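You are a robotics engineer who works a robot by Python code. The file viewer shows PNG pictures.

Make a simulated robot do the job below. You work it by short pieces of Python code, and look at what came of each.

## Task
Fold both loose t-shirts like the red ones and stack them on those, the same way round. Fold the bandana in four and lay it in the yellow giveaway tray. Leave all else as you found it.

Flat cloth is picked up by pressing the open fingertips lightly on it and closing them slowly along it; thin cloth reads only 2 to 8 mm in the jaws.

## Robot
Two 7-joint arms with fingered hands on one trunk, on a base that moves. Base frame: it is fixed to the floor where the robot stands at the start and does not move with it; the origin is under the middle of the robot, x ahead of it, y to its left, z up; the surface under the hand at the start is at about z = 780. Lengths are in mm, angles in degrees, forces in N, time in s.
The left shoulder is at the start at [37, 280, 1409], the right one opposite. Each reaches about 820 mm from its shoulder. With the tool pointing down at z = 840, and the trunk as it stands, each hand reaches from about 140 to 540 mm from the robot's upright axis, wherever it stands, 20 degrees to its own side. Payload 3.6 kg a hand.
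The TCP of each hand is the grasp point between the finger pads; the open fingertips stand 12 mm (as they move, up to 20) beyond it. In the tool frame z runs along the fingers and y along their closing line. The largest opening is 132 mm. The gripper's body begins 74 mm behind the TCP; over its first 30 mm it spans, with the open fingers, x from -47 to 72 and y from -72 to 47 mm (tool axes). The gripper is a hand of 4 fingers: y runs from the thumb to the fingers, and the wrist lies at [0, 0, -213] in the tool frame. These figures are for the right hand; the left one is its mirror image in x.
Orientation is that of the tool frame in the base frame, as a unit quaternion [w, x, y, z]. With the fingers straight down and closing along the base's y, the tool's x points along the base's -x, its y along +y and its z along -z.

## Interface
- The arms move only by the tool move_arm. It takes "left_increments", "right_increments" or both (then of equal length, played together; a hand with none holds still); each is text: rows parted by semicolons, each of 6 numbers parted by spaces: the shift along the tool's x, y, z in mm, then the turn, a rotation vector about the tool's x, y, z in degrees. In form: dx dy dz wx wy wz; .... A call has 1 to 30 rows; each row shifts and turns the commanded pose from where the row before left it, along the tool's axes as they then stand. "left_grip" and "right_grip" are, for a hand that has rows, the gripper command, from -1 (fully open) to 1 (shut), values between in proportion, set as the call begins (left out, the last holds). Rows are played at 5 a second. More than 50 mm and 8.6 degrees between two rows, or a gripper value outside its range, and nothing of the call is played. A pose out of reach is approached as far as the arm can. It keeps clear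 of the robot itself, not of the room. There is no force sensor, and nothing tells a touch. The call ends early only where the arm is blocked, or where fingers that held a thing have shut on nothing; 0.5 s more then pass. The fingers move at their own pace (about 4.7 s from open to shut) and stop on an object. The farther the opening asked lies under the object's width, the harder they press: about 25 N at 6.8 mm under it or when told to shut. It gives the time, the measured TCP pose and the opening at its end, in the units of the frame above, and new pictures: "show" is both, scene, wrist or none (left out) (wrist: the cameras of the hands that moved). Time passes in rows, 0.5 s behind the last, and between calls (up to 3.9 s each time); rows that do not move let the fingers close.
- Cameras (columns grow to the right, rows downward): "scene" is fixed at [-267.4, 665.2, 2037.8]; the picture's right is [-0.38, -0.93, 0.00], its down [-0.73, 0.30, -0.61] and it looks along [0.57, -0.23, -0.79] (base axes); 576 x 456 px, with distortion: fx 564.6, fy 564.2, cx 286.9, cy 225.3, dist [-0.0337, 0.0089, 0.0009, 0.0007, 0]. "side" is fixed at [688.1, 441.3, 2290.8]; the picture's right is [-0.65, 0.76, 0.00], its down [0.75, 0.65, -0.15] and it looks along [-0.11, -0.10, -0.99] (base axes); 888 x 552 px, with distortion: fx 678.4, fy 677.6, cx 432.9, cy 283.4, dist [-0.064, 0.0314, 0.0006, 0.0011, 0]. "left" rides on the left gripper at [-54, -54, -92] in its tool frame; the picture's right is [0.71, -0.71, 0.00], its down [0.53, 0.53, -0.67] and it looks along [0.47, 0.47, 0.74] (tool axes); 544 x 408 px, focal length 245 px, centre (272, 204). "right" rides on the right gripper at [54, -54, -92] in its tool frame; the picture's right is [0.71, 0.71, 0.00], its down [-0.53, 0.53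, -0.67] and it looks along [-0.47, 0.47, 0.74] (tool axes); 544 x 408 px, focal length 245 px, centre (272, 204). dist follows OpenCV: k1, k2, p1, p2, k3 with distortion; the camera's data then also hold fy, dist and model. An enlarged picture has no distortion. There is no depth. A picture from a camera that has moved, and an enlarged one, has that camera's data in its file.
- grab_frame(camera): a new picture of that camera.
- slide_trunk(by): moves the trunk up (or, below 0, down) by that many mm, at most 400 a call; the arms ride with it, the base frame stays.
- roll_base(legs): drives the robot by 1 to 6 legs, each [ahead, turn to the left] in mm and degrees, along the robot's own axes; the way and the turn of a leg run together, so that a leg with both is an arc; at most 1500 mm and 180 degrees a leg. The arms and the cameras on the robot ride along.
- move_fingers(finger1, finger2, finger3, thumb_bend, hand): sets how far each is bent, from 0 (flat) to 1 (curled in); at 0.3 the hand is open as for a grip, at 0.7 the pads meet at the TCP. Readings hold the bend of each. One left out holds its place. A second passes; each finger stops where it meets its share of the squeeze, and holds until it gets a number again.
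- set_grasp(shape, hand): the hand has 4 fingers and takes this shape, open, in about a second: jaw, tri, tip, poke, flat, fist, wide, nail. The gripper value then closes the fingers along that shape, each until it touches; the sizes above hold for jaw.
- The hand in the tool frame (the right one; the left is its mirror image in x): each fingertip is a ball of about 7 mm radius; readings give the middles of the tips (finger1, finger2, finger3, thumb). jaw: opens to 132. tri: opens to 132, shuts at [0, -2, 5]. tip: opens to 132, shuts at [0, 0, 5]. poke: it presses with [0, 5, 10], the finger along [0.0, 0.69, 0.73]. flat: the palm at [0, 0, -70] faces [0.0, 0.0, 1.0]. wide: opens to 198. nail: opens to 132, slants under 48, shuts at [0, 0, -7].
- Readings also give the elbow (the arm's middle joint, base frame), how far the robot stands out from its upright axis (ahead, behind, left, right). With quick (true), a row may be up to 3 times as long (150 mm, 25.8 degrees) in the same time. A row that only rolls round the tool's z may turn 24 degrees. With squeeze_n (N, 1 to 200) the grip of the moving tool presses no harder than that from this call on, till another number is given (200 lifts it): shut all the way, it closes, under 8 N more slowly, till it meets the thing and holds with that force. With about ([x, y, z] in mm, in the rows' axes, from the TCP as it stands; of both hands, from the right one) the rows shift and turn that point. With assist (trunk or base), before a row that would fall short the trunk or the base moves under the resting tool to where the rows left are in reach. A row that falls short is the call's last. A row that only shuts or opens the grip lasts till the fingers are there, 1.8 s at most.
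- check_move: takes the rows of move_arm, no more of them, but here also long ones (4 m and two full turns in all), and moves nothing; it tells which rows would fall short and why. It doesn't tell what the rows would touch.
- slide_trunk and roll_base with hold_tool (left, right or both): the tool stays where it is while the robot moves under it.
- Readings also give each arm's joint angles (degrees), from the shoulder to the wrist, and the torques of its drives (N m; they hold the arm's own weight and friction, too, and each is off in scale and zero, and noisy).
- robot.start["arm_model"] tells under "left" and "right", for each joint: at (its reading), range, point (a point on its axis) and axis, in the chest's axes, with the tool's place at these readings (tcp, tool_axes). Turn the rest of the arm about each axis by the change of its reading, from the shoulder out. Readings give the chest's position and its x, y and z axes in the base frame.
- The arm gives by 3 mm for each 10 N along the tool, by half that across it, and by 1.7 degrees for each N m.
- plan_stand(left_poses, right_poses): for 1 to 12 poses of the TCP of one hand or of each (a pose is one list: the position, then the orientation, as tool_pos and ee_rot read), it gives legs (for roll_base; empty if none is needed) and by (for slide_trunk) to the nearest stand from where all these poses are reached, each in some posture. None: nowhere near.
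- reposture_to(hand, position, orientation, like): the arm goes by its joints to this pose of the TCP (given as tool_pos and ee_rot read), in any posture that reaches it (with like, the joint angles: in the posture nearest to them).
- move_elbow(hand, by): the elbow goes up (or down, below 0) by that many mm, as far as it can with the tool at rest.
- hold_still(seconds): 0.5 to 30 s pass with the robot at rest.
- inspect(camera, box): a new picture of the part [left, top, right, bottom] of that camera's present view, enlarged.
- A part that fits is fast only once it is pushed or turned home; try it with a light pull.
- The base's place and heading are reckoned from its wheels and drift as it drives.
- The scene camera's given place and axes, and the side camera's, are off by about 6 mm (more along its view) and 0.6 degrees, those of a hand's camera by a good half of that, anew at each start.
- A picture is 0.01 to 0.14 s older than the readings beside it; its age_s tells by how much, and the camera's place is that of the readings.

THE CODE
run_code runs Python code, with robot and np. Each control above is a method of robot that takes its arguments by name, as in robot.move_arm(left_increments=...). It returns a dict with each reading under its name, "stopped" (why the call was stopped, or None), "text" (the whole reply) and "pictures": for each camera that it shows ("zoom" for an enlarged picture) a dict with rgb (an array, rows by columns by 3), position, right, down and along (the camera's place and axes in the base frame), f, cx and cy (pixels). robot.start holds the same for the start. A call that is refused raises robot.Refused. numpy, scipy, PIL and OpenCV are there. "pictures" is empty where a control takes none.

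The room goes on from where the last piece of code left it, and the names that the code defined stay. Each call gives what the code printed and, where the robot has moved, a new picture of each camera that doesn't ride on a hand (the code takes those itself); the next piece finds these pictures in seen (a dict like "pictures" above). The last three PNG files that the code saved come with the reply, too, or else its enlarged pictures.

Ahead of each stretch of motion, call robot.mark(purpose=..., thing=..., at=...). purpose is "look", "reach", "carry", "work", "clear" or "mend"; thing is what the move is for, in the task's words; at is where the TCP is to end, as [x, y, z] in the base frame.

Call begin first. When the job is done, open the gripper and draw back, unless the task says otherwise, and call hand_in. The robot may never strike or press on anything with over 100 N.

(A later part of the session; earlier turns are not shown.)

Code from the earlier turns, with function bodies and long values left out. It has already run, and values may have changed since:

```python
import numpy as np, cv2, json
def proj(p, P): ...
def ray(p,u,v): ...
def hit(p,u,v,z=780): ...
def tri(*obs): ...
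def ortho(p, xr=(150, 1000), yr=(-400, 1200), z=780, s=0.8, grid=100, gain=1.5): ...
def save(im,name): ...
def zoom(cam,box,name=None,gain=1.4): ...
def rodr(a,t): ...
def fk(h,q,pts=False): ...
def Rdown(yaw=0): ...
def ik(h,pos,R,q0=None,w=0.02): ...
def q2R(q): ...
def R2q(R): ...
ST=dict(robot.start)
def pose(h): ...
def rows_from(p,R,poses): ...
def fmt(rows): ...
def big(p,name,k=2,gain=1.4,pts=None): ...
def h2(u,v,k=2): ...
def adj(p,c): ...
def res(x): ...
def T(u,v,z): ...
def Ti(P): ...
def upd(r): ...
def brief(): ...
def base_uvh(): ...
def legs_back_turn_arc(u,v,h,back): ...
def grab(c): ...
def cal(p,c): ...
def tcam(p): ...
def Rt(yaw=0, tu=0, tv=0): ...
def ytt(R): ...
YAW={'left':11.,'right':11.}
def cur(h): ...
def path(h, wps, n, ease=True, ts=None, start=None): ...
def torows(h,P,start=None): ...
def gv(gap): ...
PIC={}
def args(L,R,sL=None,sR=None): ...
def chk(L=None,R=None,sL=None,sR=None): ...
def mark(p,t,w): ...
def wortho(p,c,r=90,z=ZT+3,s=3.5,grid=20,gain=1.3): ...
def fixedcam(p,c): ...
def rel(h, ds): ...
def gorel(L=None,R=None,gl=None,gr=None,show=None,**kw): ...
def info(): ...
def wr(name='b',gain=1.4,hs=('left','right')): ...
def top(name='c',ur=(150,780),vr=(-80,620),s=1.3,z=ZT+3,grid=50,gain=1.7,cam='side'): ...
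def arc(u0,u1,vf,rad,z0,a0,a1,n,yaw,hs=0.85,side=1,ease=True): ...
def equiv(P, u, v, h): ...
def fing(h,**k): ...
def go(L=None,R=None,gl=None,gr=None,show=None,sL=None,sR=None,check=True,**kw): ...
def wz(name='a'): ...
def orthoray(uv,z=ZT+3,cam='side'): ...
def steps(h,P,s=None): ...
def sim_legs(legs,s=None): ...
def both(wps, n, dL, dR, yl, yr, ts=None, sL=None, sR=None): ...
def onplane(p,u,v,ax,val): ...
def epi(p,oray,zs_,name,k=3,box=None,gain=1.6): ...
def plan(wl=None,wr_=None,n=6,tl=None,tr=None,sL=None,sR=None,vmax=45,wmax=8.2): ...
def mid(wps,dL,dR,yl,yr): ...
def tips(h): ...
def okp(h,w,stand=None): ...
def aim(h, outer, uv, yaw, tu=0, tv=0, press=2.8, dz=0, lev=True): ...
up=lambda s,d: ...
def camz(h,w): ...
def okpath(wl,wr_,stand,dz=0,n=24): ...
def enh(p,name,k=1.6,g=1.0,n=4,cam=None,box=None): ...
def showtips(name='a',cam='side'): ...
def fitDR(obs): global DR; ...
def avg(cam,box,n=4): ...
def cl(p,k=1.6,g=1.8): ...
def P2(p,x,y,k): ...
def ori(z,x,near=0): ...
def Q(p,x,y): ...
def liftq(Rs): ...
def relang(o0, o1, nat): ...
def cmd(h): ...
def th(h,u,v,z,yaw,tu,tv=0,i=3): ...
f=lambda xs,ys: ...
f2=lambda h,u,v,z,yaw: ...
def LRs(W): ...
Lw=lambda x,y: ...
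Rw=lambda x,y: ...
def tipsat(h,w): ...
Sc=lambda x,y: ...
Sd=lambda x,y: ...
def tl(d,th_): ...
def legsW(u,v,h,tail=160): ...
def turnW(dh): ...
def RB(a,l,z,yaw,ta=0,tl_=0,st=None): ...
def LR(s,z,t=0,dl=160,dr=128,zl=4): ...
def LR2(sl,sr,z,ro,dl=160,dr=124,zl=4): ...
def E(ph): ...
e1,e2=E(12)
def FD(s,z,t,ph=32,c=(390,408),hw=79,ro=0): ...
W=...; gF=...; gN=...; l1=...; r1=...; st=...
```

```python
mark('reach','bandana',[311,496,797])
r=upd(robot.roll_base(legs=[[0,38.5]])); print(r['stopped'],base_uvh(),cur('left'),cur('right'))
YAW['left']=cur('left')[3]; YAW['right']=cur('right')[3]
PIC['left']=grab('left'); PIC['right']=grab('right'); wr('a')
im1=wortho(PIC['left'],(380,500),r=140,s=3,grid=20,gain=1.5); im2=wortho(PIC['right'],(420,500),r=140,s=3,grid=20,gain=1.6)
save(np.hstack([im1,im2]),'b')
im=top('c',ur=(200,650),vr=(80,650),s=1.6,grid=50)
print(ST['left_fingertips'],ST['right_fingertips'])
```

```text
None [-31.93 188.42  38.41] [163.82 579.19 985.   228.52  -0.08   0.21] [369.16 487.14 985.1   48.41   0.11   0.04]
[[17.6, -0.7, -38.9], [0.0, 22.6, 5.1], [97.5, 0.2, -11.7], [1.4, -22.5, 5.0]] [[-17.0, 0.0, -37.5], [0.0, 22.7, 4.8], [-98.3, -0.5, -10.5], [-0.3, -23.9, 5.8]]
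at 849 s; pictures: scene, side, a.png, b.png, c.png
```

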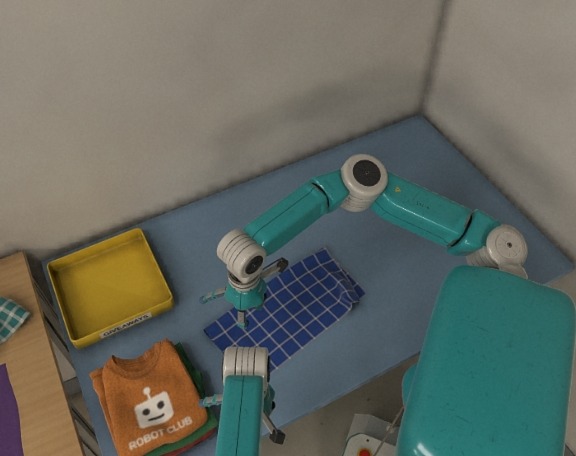

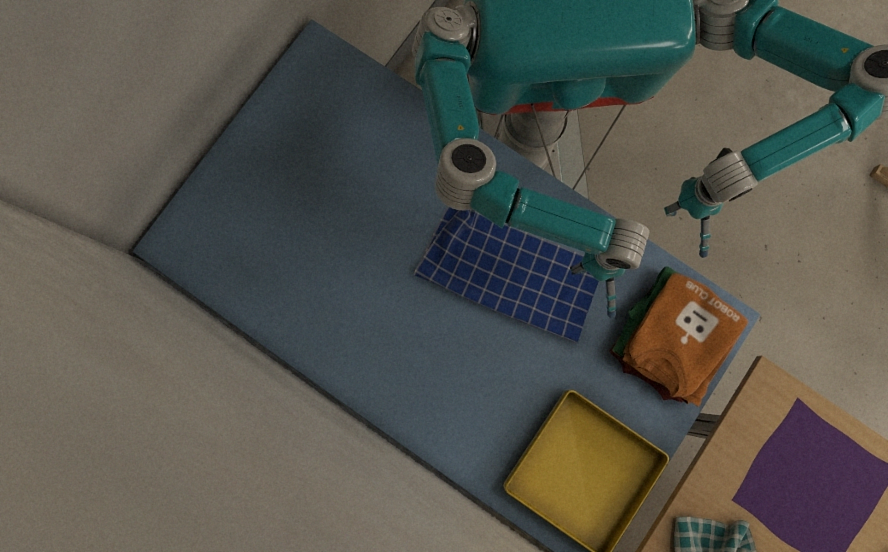

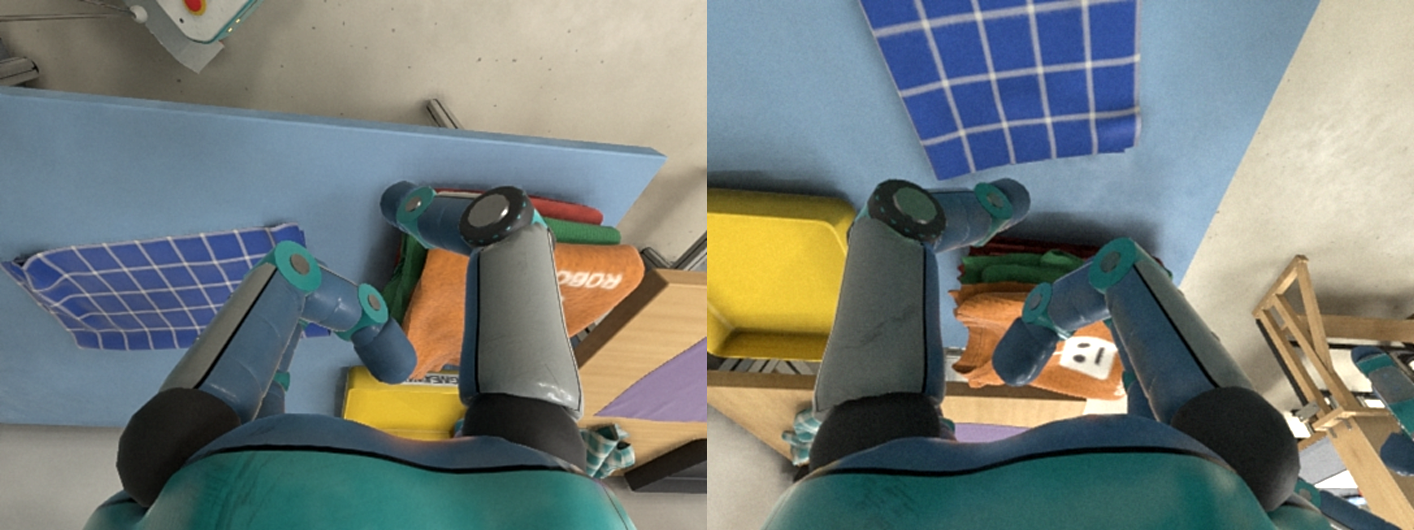

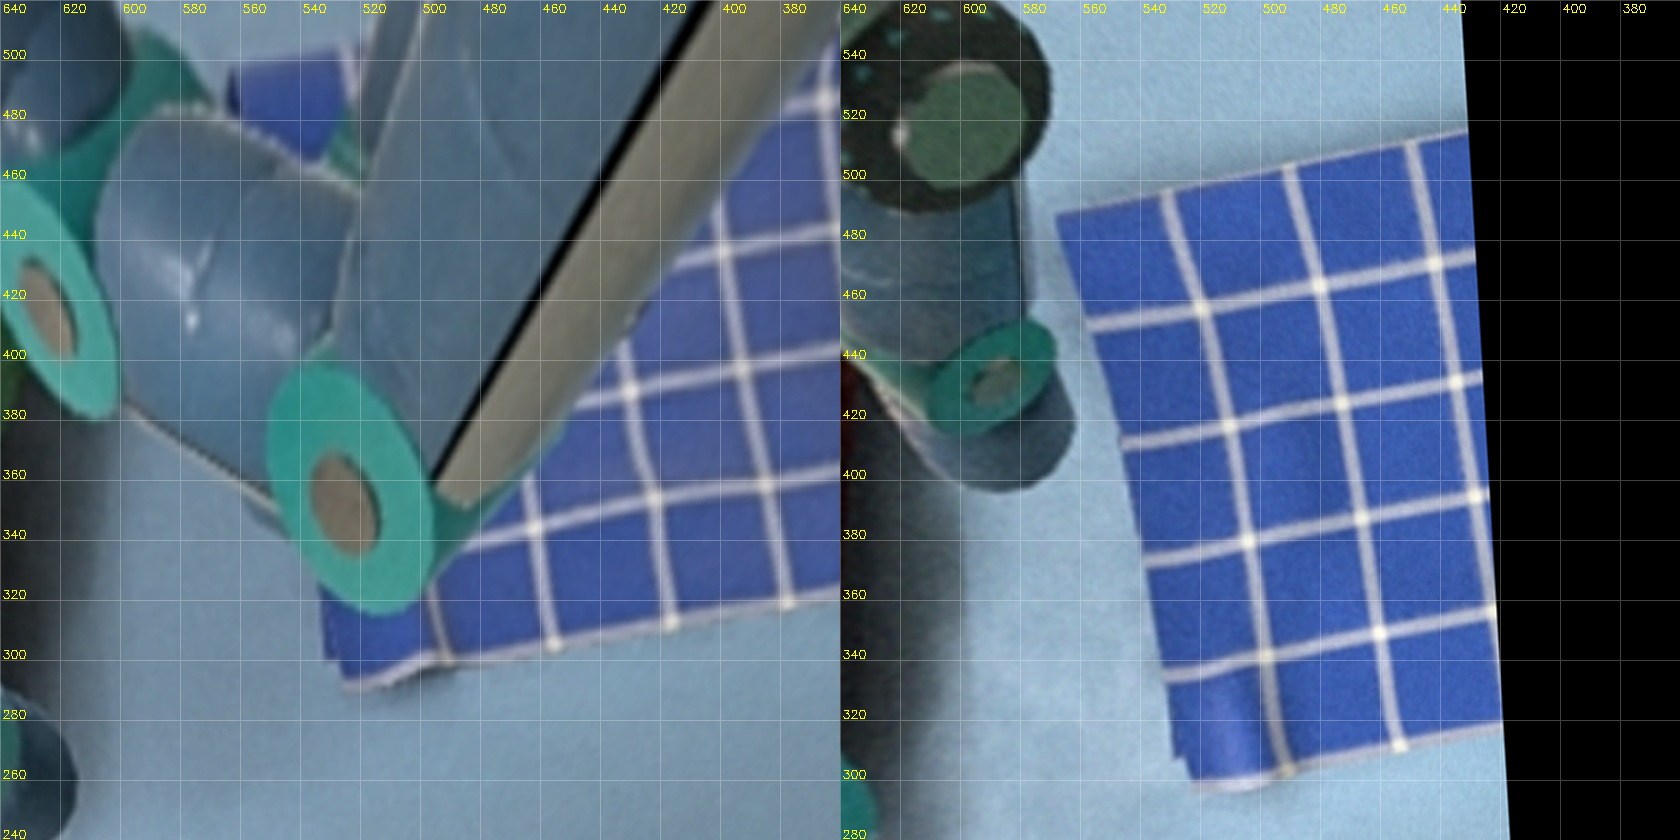

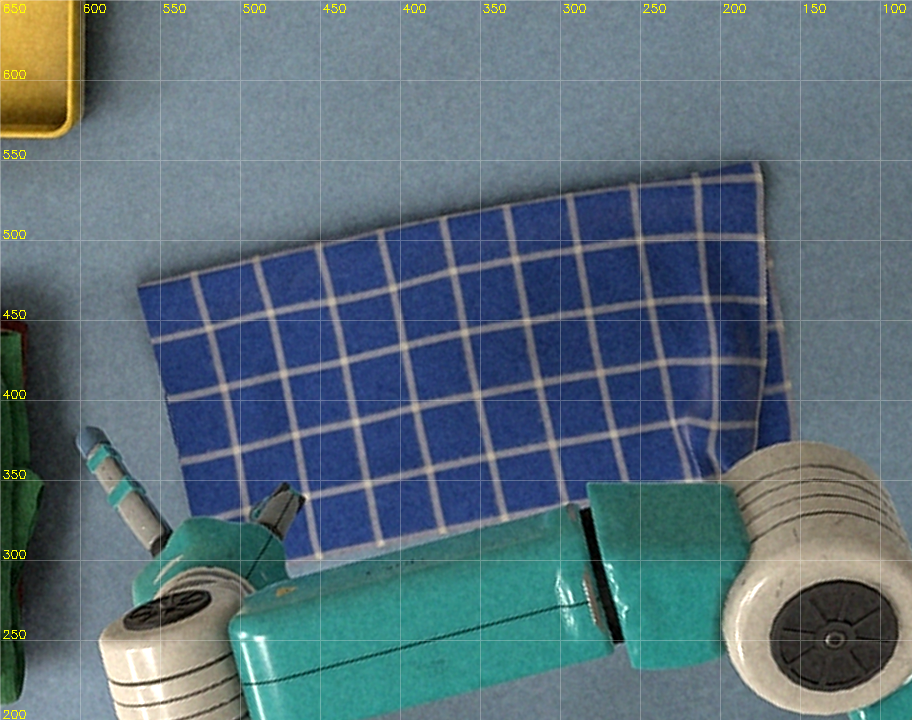

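```python
print('leg',hit(tcam(PIC['left']),427/1.3,101/1.3,0),hit(tcam(PIC['left']),439/1.3,99/1.3,0),'base front',[ (hit(tcam(PIC['left']),x/1.3,y/1.3,z)-[*base_uvh()[:2],0]).round(0) for x,y,z in((197,73,60),(215,42,220))])
t=9
gN=aim('left',3,(311,523),192,*(7*e1),press=2.4); gF=aim('right',1,(474,555.5),12,*(t*e1),press=1.4)
print(np.round(gN,1),np.round(gF,1))
L,R=plan([[285,515,880,198,5,1],up(gN,20)],[[462,528,880,17,8,1],up(gF,24)],n=7)
print(np.linalg.norm(L[:,:3]-R[:,:3],axis=1).round(0))
r=go(L,R,show='wrist')
pl=avg('left',[170,80,400,253],2); big(pl,'a',1.5,1.7,pts=tipsat('left',gN)[[1,3]]-[0,0,9])
pr=avg('right',[140,80,370,253],2); big(pr,'b',1.5,1.7,pts=tipsat('right',gF)[[1,3]]-[0,0,3])
im1=wortho(PIC['left'],(315,505),r=60,s=6,grid=10,gain=1.5); im2=wortho(PIC['right'],(470,535),r=60,s=6,grid=10,gain=1.6,z=785)
save(np.hstack([im1,im2]),'c')
```

```text
leg [351.6  825.61   0.  ] [343.77 861.57   0.  ] base front [array([336., -31.,  60.]), array([238.,  91., 220.])]
[313.7 500.6 796.3 192.    6.9   1.1] [477.9 533.2 791.7  12.    9.    0.7]
[216. 206. 195. 186. 179. 174. 170. 167.]
at 851 s; pictures: scene, side, a.png, b.png, c.png
```

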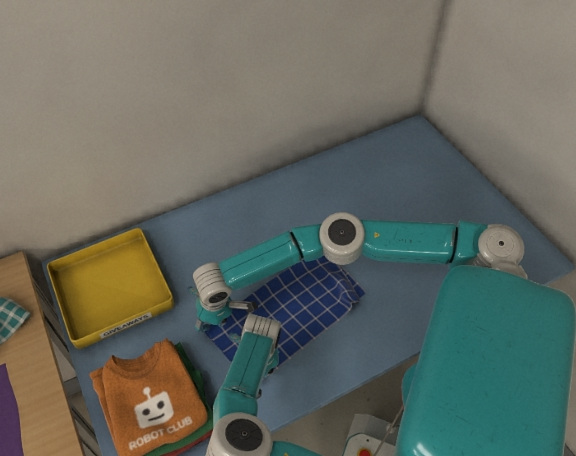

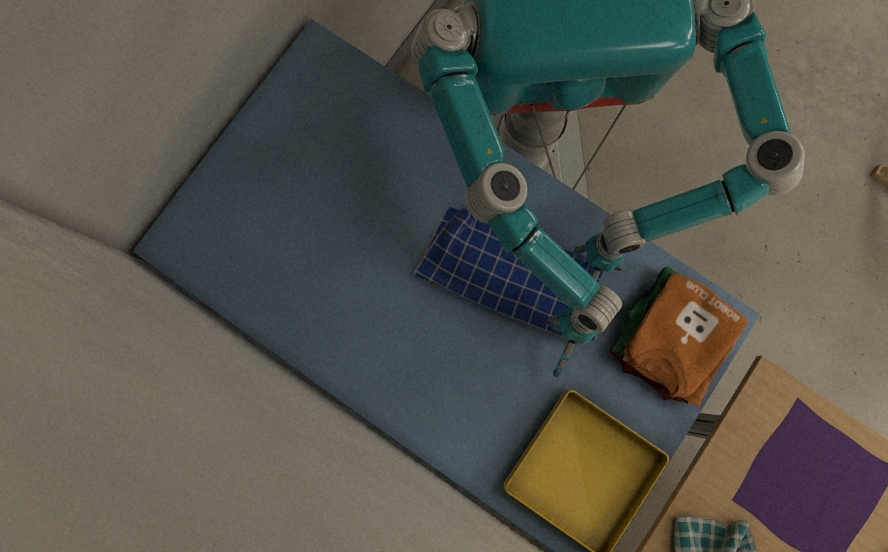

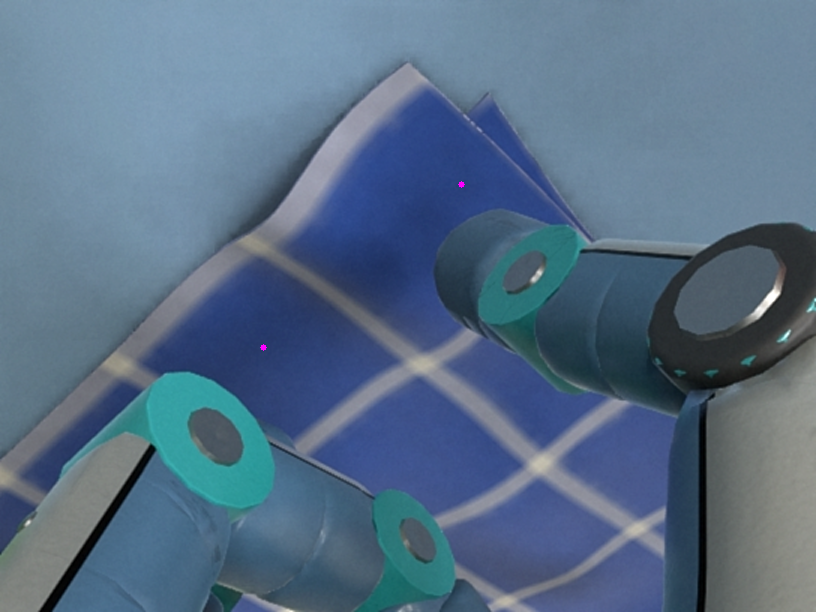

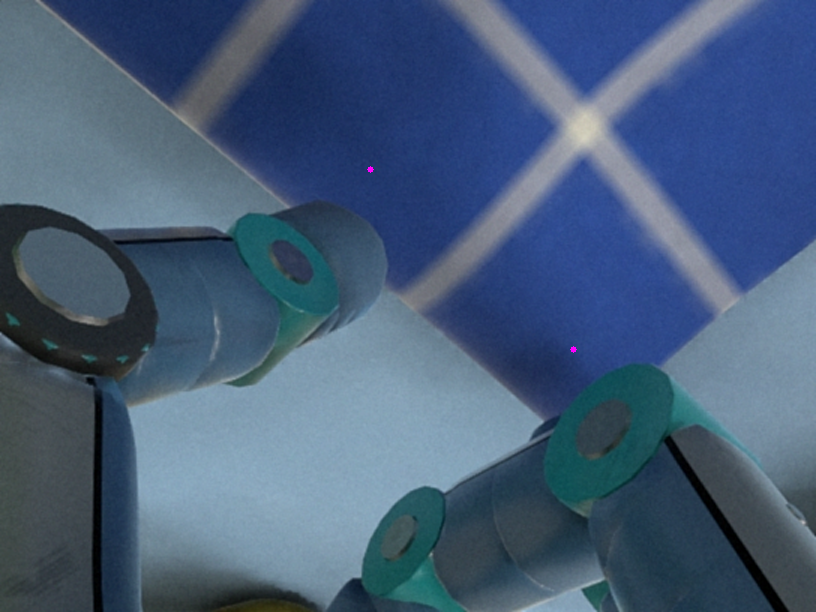

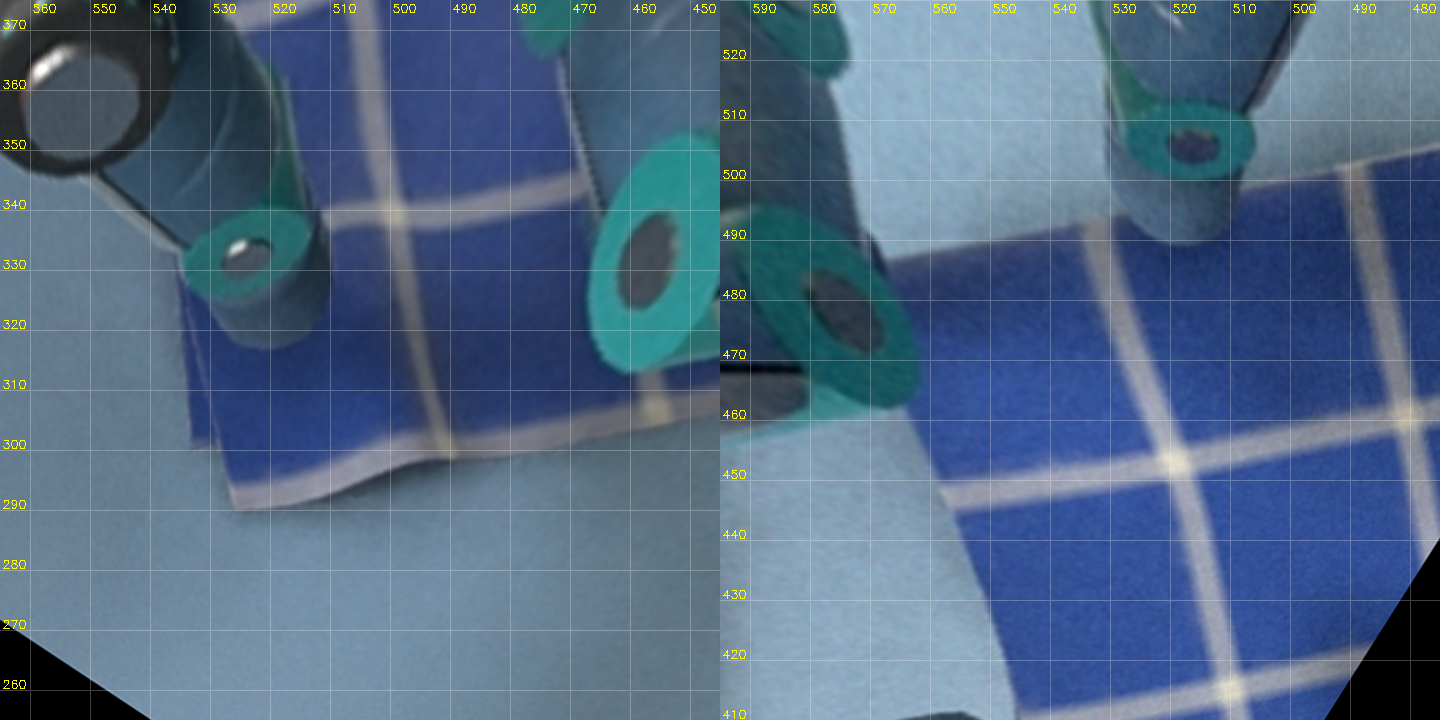

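```python
gN=aim('left',3,(312.5,523.5),192,*(7*e1),press=2.2); gF=aim('right',1,(472.5,556.5),12,*(9*e1),press=1.4)
r=go(np.array([up(gN,7),gN]),np.array([up(gF,8),gF]))
print(np.round(gN,1),cur('left'),tips('left')[[1,3]].round(1)); print(np.round(gF,1),cur('right'),tips('right')[[1,3]].round(1))
def both(n='a'):
    pl=avg('left',[170,80,400,253],1); pr=avg('right',[140,80,370,253],1)
    save(np.hstack([big(pl,None,1.4,1.7),big(pr,None,1.4,1.7)]),n)
both()
```

```text
[315.2 501.1 796.5 192.    6.9   1.1] [315.73 500.91 796.9  191.91   6.92   1.42] [[321.  478.9 791.9]
 [313.1 523.3 792.1]]
[476.4 534.2 791.7  12.    9.    0.7] [476.76 534.27 794.3   12.17   9.38   0.78] [[473.6 554.7 789.4]
 [483.  511.  789.1]]
at 852 s; pictures: scene, side, a.png
```

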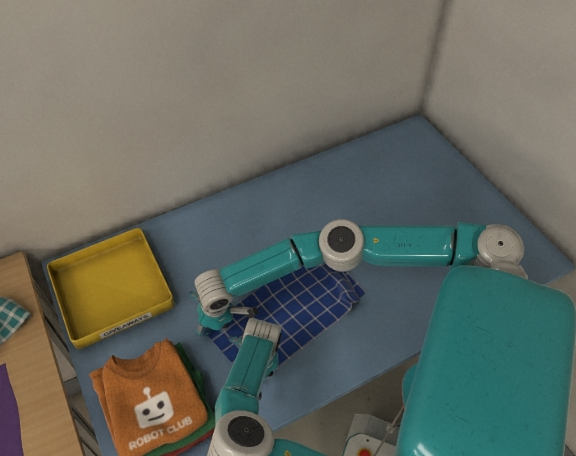

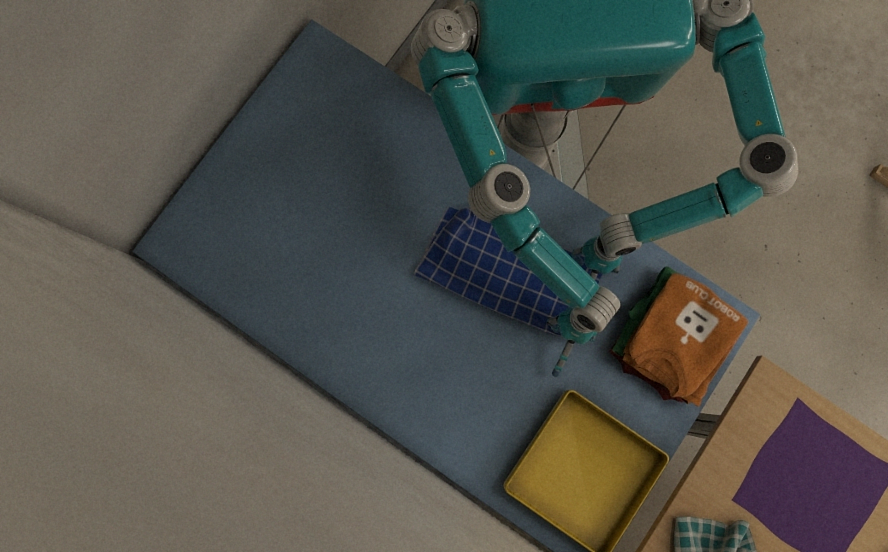

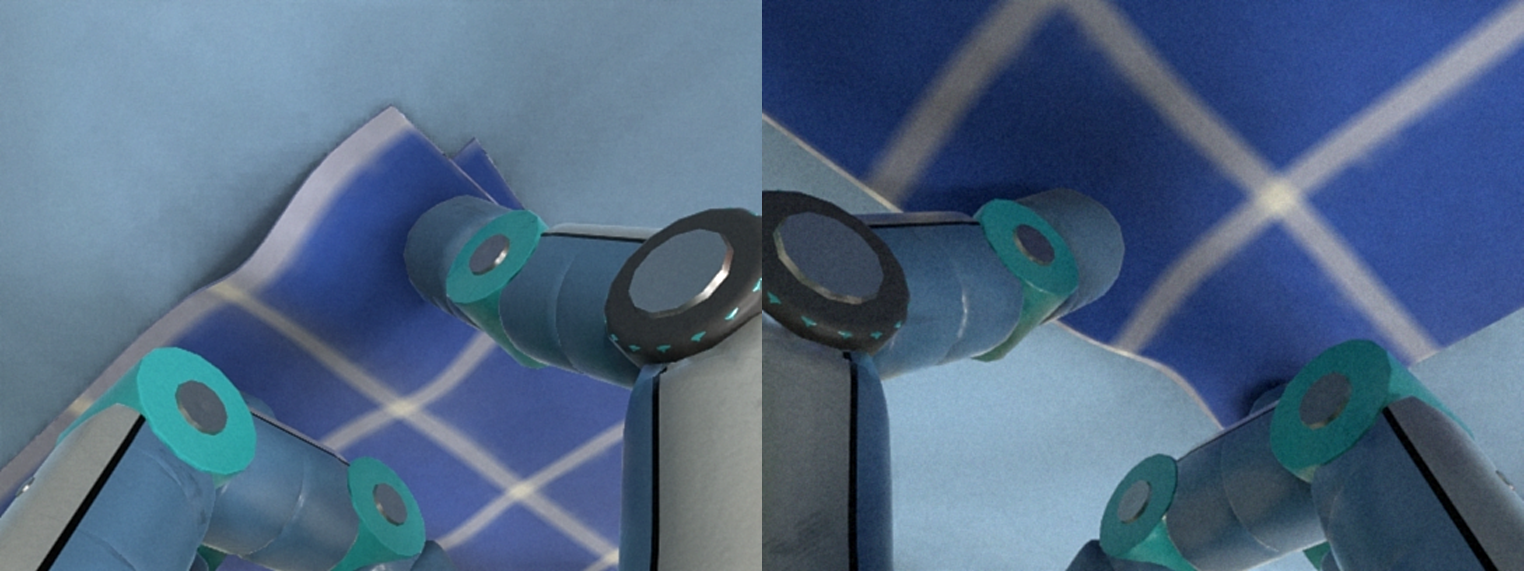

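```python
gN2=up(gN,-1.0); gF2=up(gF,1.1)
r=go(np.array([gN2]),np.array([gF2]),sL=gN,sR=gF); print(cur('left')[2]-gN2[2],cur('right')[2]-gF2[2])
fing('left',finger2=0.635,thumb_bend=0.635); fing('right',finger2=0.635,thumb_bend=0.635)
print(cur('left')[2]-gN2[2],cur('right')[2]-gF2[2]); both()
```

```text
0.9733397874894081 1.7019096440694739
left [1.0, 0.63, 0.01, 0.64] [[17.6, -0.7, -38.9], [-0.3, 18.2, 4.6], [97.5, 0.2, -11.7], [-0.2, -17.0, 4.7]]
right [1.0, 0.64, 0.01, 0.64] [[-17.0, 0.0, -37.5], [0.6, 17.9, 5.0], [-98.3, -0.5, -10.5], [-0.2, -14.6, 3.2]]
0.7733397874893626 1.2019096440694739
at 855 s; pictures: scene, side, a.png
```

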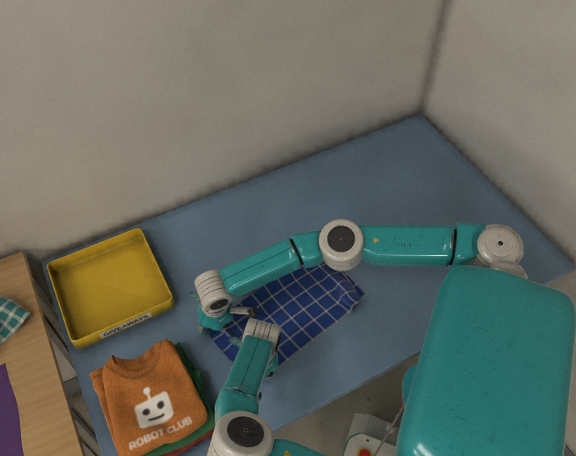

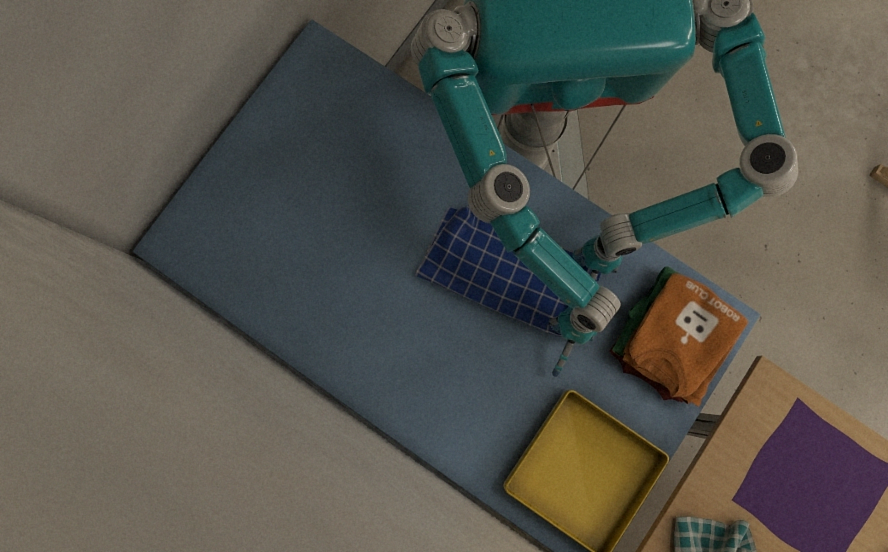

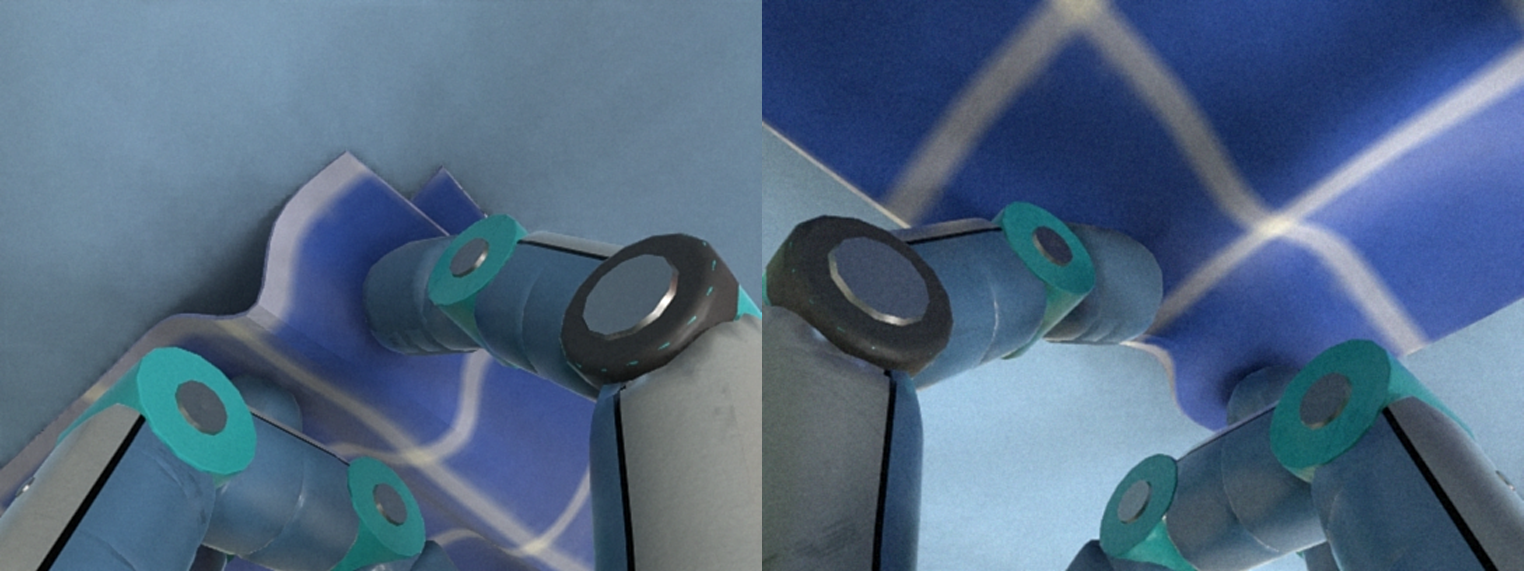

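```python
fing('left',finger2=0.74,thumb_bend=0.735); fing('right',finger2=0.74,thumb_bend=0.735)
print(cur('left')[2]-gN2[2],cur('right')[2]-gF2[2]); both()
```

```text
left [1.0, 0.68, 0.01, 0.72] [[17.6, -0.7, -38.9], [-0.1, 10.0, 6.5], [97.5, 0.2, -11.7], [-0.8, -3.2, 1.9]]
right [1.0, 0.69, 0.01, 0.72] [[-17.0, 0.0, -37.5], [-0.1, 9.1, 5.8], [-98.3, -0.5, -10.5], [0.2, -4.3, 3.2]]
1.7733397874893626 0.9019096440695193
at 857 s; pictures: scene, side, a.png
```

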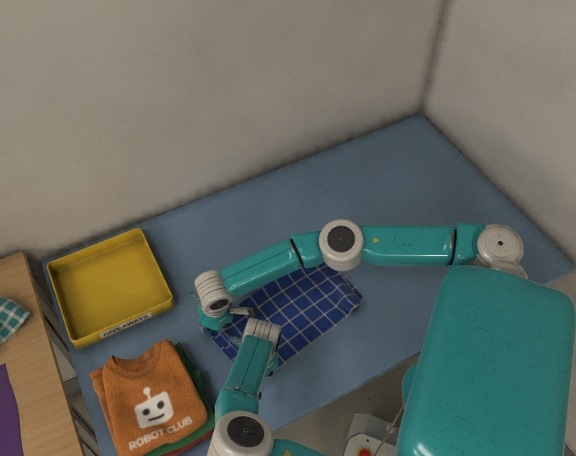

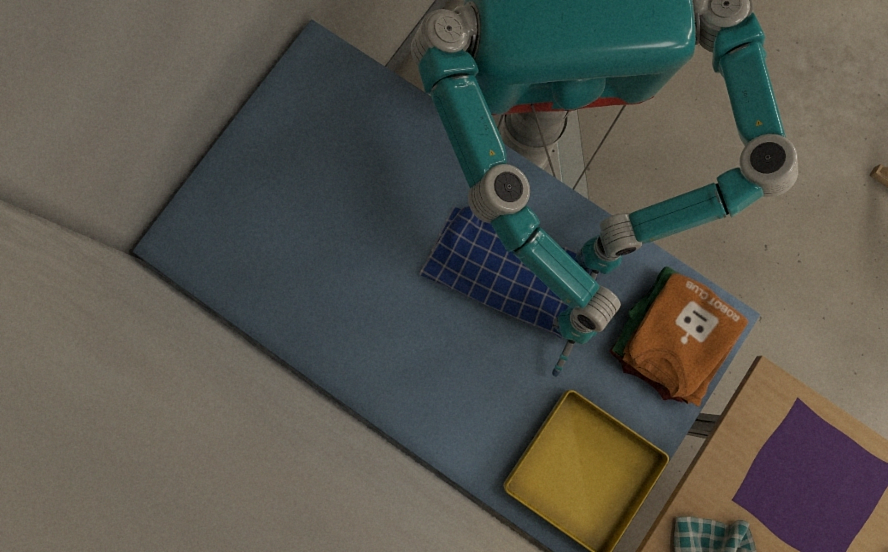

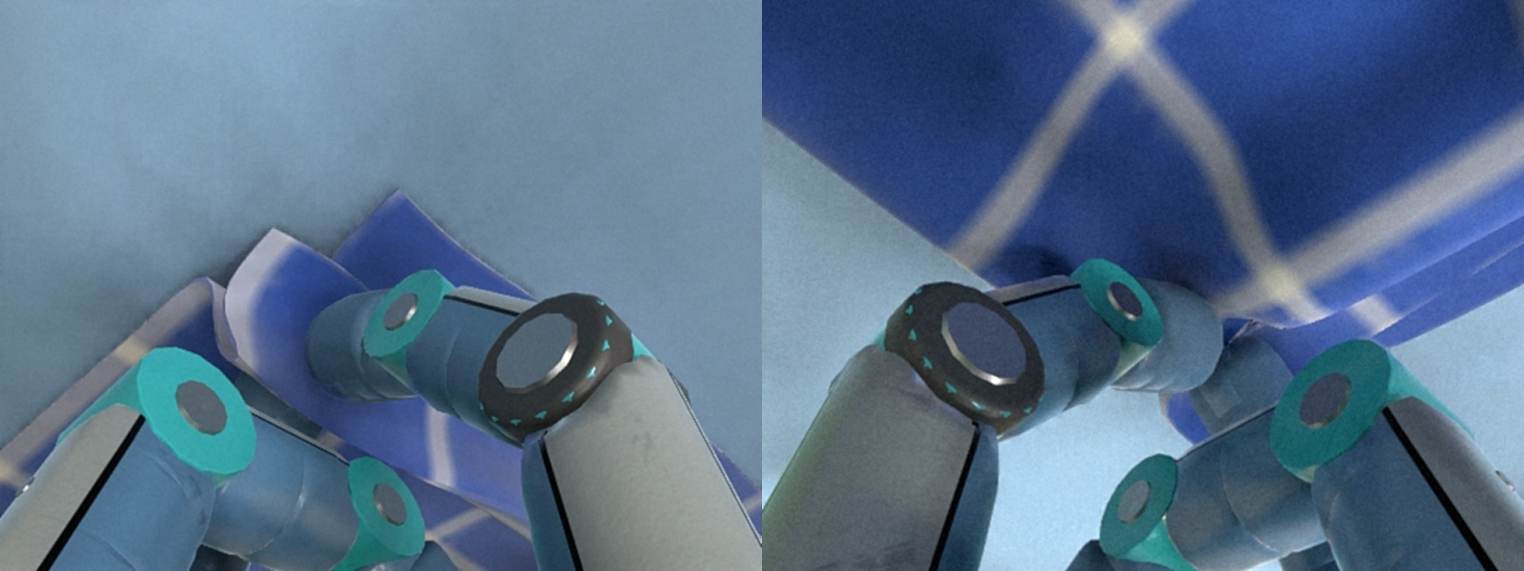

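```python
mark('work','bandana',up(gN,30))
r=go(np.array([up(gN2,10),up(gN2,30)]),np.array([up(gF2,10),up(gF2,30)]),sL=gN2,sR=gF2,show='wrist')
both(); wr('b')
ps=avg('scene',[190,270,330,390],2); big(ps,'c',1.5,1.7)
```

```text
at 858 s; pictures: scene, side, a.png, b.png, c.png
```

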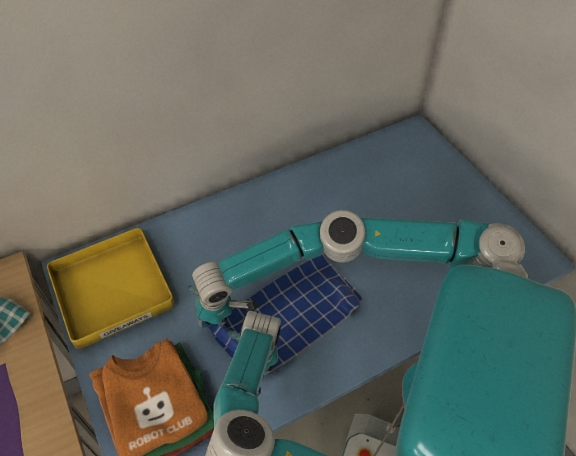

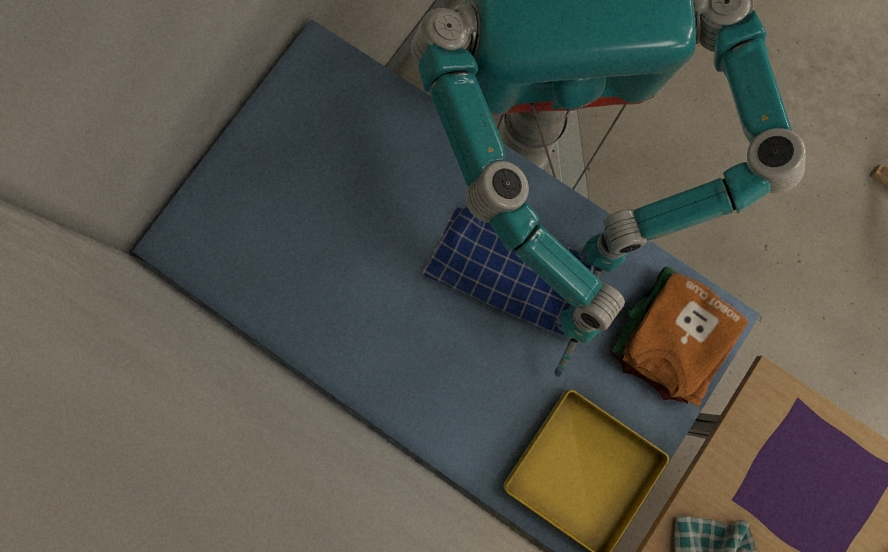

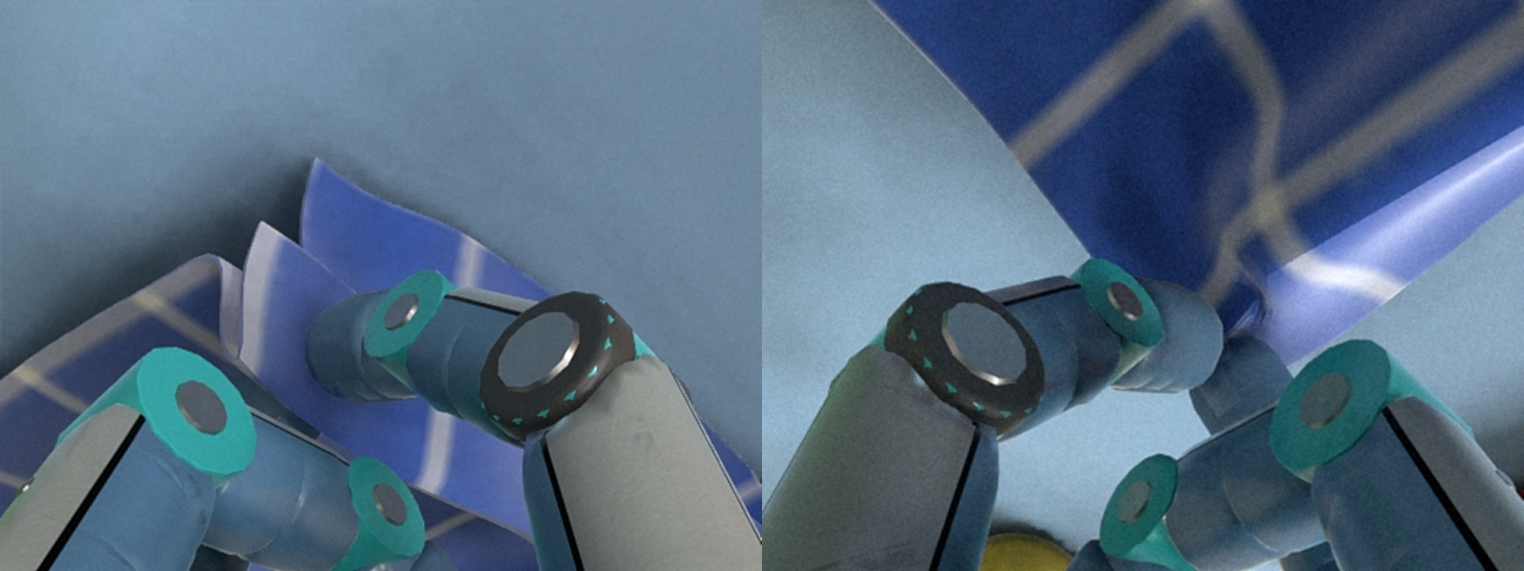

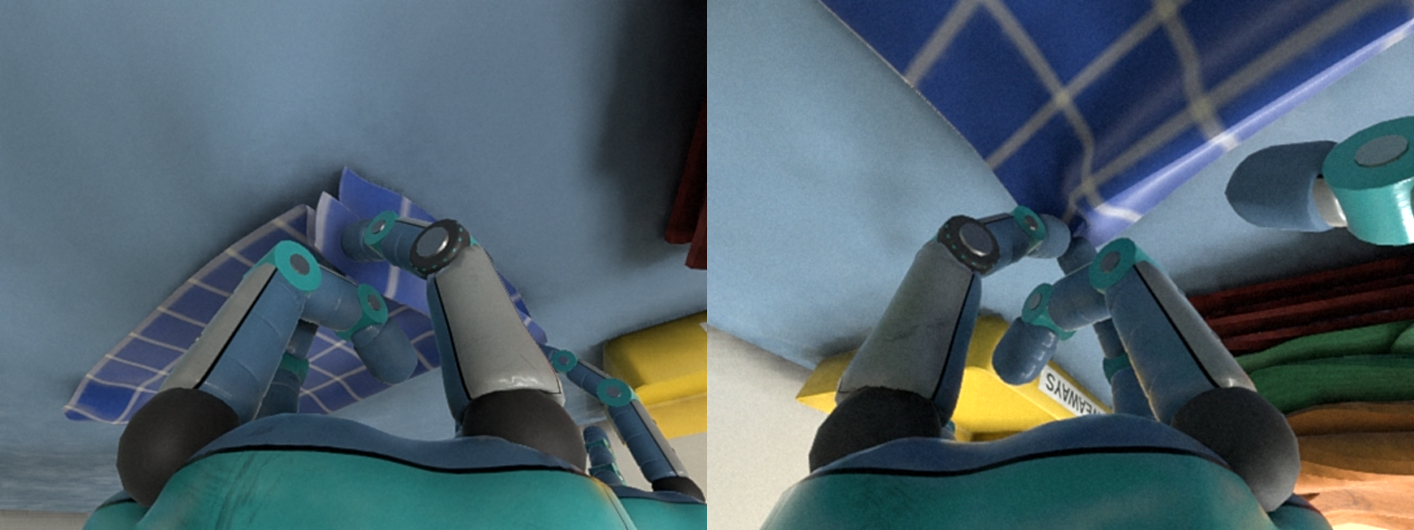

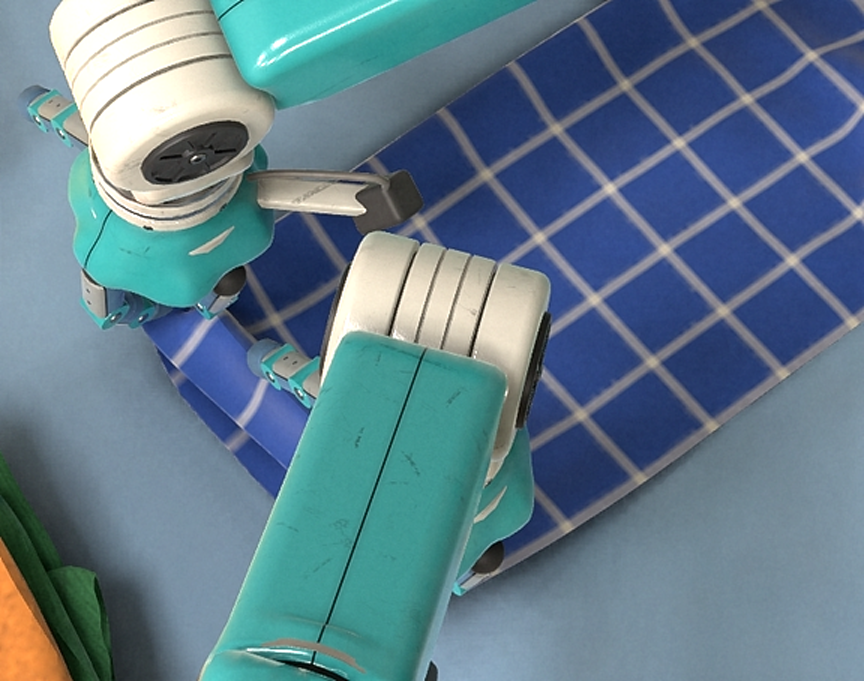

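```python
pl=avg('left',[170,80,400,253],2)
for z in(781,790,800,810): print(z,hit(pl,316/1.4,158/1.4,z).round(0),hit(pl,262/1.4,222/1.4,z).round(0))
print(tips('left')[[1,3]].round(0))
p2=avg('left',[200,110,320,230],3); big(p2,'a',1.7,1.9)
p3=avg('right',[220,110,370,230],3); big(p3,'b',1.7,1.9)
p0=fixedcam(grab('side'),'side'); c=proj(p0,np.array([390,520,800.]))
pd=avg('side',[int(c[0]-70),int(c[1]-55),int(c[0]+70),int(c[1]+55)],4); big(pd,'c',1.3,2.4)
```

```text
781 [306. 508. 781.] [311. 492. 781.]
790 [301. 510. 790.] [306. 495. 790.]
800 [296. 513. 800.] [301. 499. 800.]
810 [291. 515. 810.] [295. 503. 810.]
[[318. 492. 819.]
 [314. 504. 823.]]
at 858 s; pictures: a.png, b.png, c.png
```

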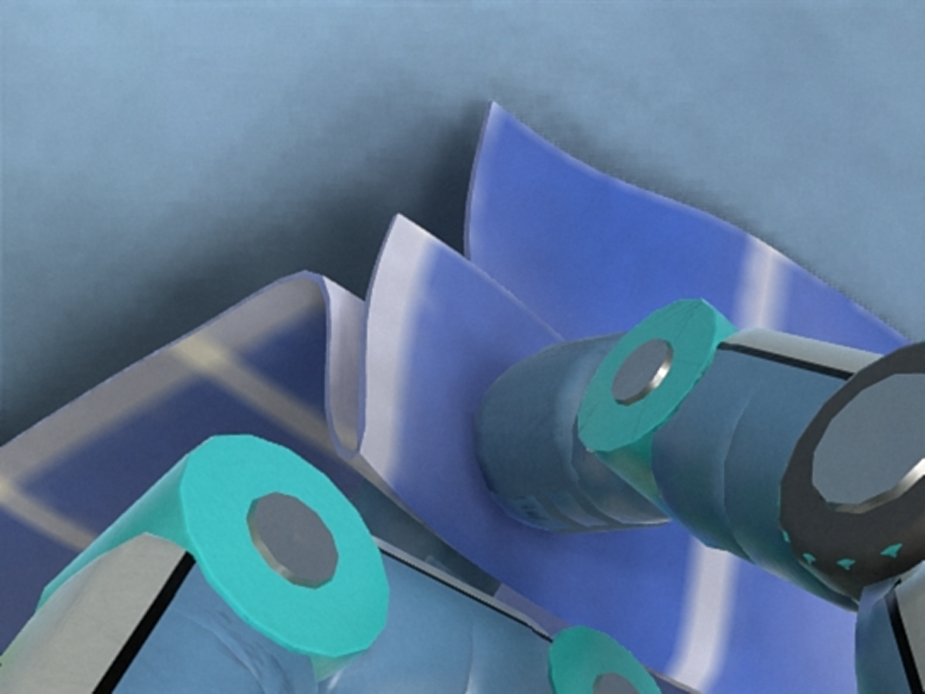

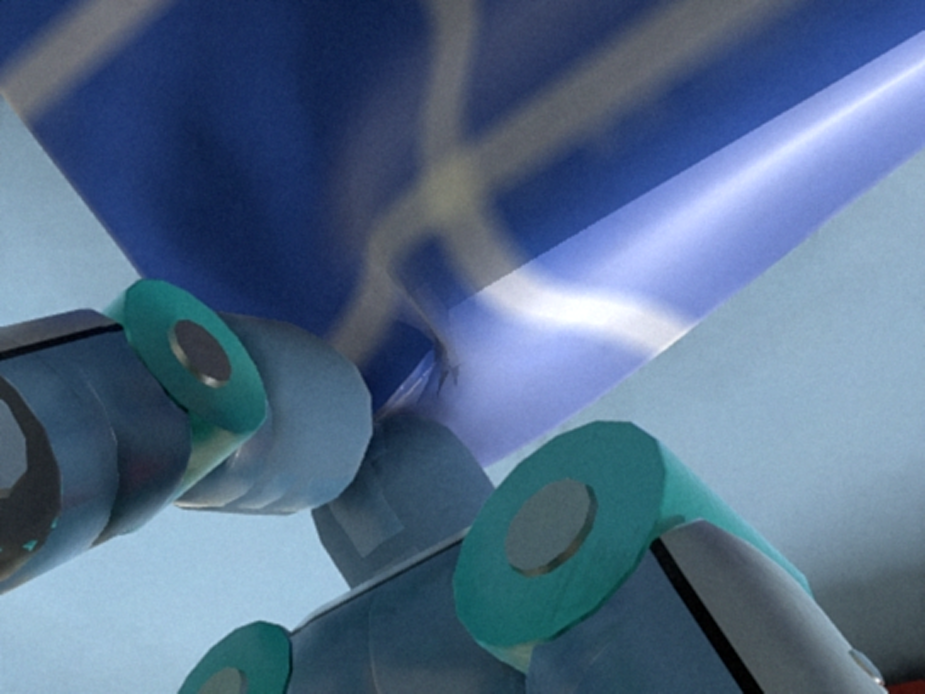

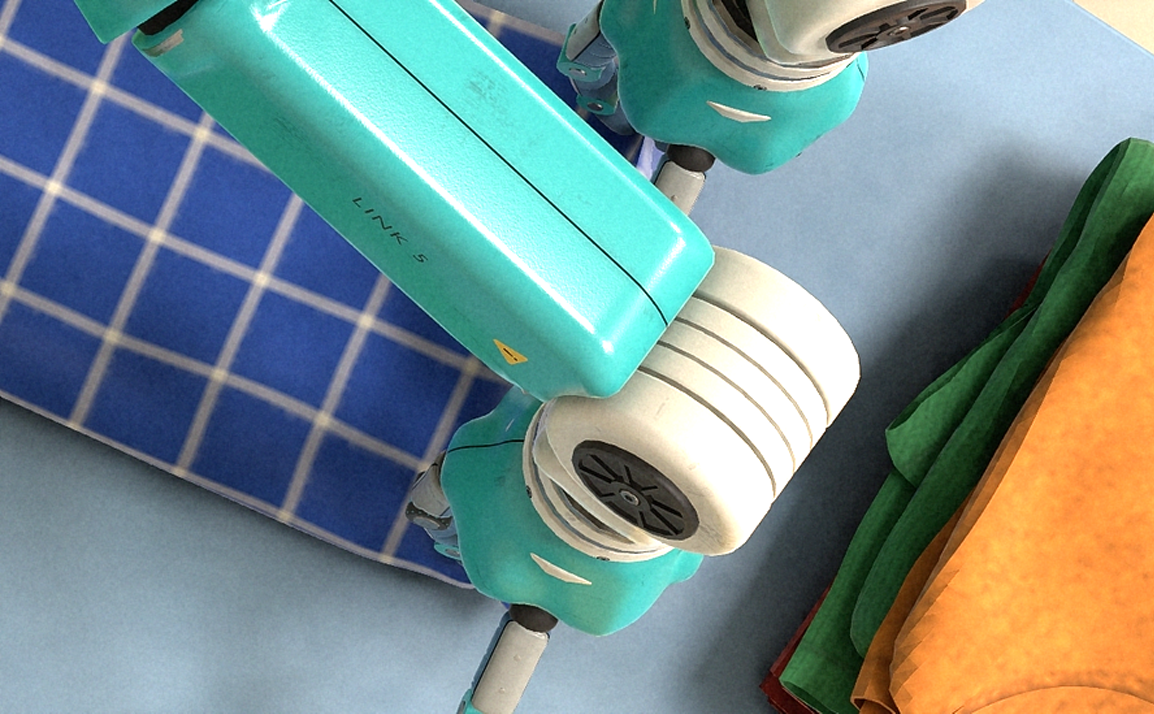

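```python
def SP(c,dirn,z,d,tL,tR,zl=4):
    a=np.array([np.cos(np.radians(dirn)),np.sin(np.radians(dirn))]); c=np.array(c,float)
    return [*(c-a*d/2),z+zl,180+dirn,*tL],[*(c+a*d/2),z,dirn,*tR]
KW=dict(ph=35,c=(385,412),hw=78.5)
top_=FD(105,1160,16,ro=12,**KW)
W=[SP((402,500),6,890,163,(7,1),(10,1)),SP((430,470),-22,1020,160,(12,0),(13,4)),top_]
L,R=plan([w[0] for w in W],[w[1] for w in W],n=15); print(len(L),np.linalg.norm(L[:,:3]-R[:,:3],axis=1).round(0),chk(L,R))
mark('work','bandana',top_[0])
r=go(L[:6],R[:6],show='wrist'); both(); wr('b'); print(cur('left'))
```

```text
15 [164. 164. 164. 163. 161. 160. 160. 159. 158. 157. 156. 156. 156. 157. 157.] True
[333.77 494.15 961.6  173.36   9.41   0.62]
at 860 s; pictures: scene, side, a.png, b.png
```

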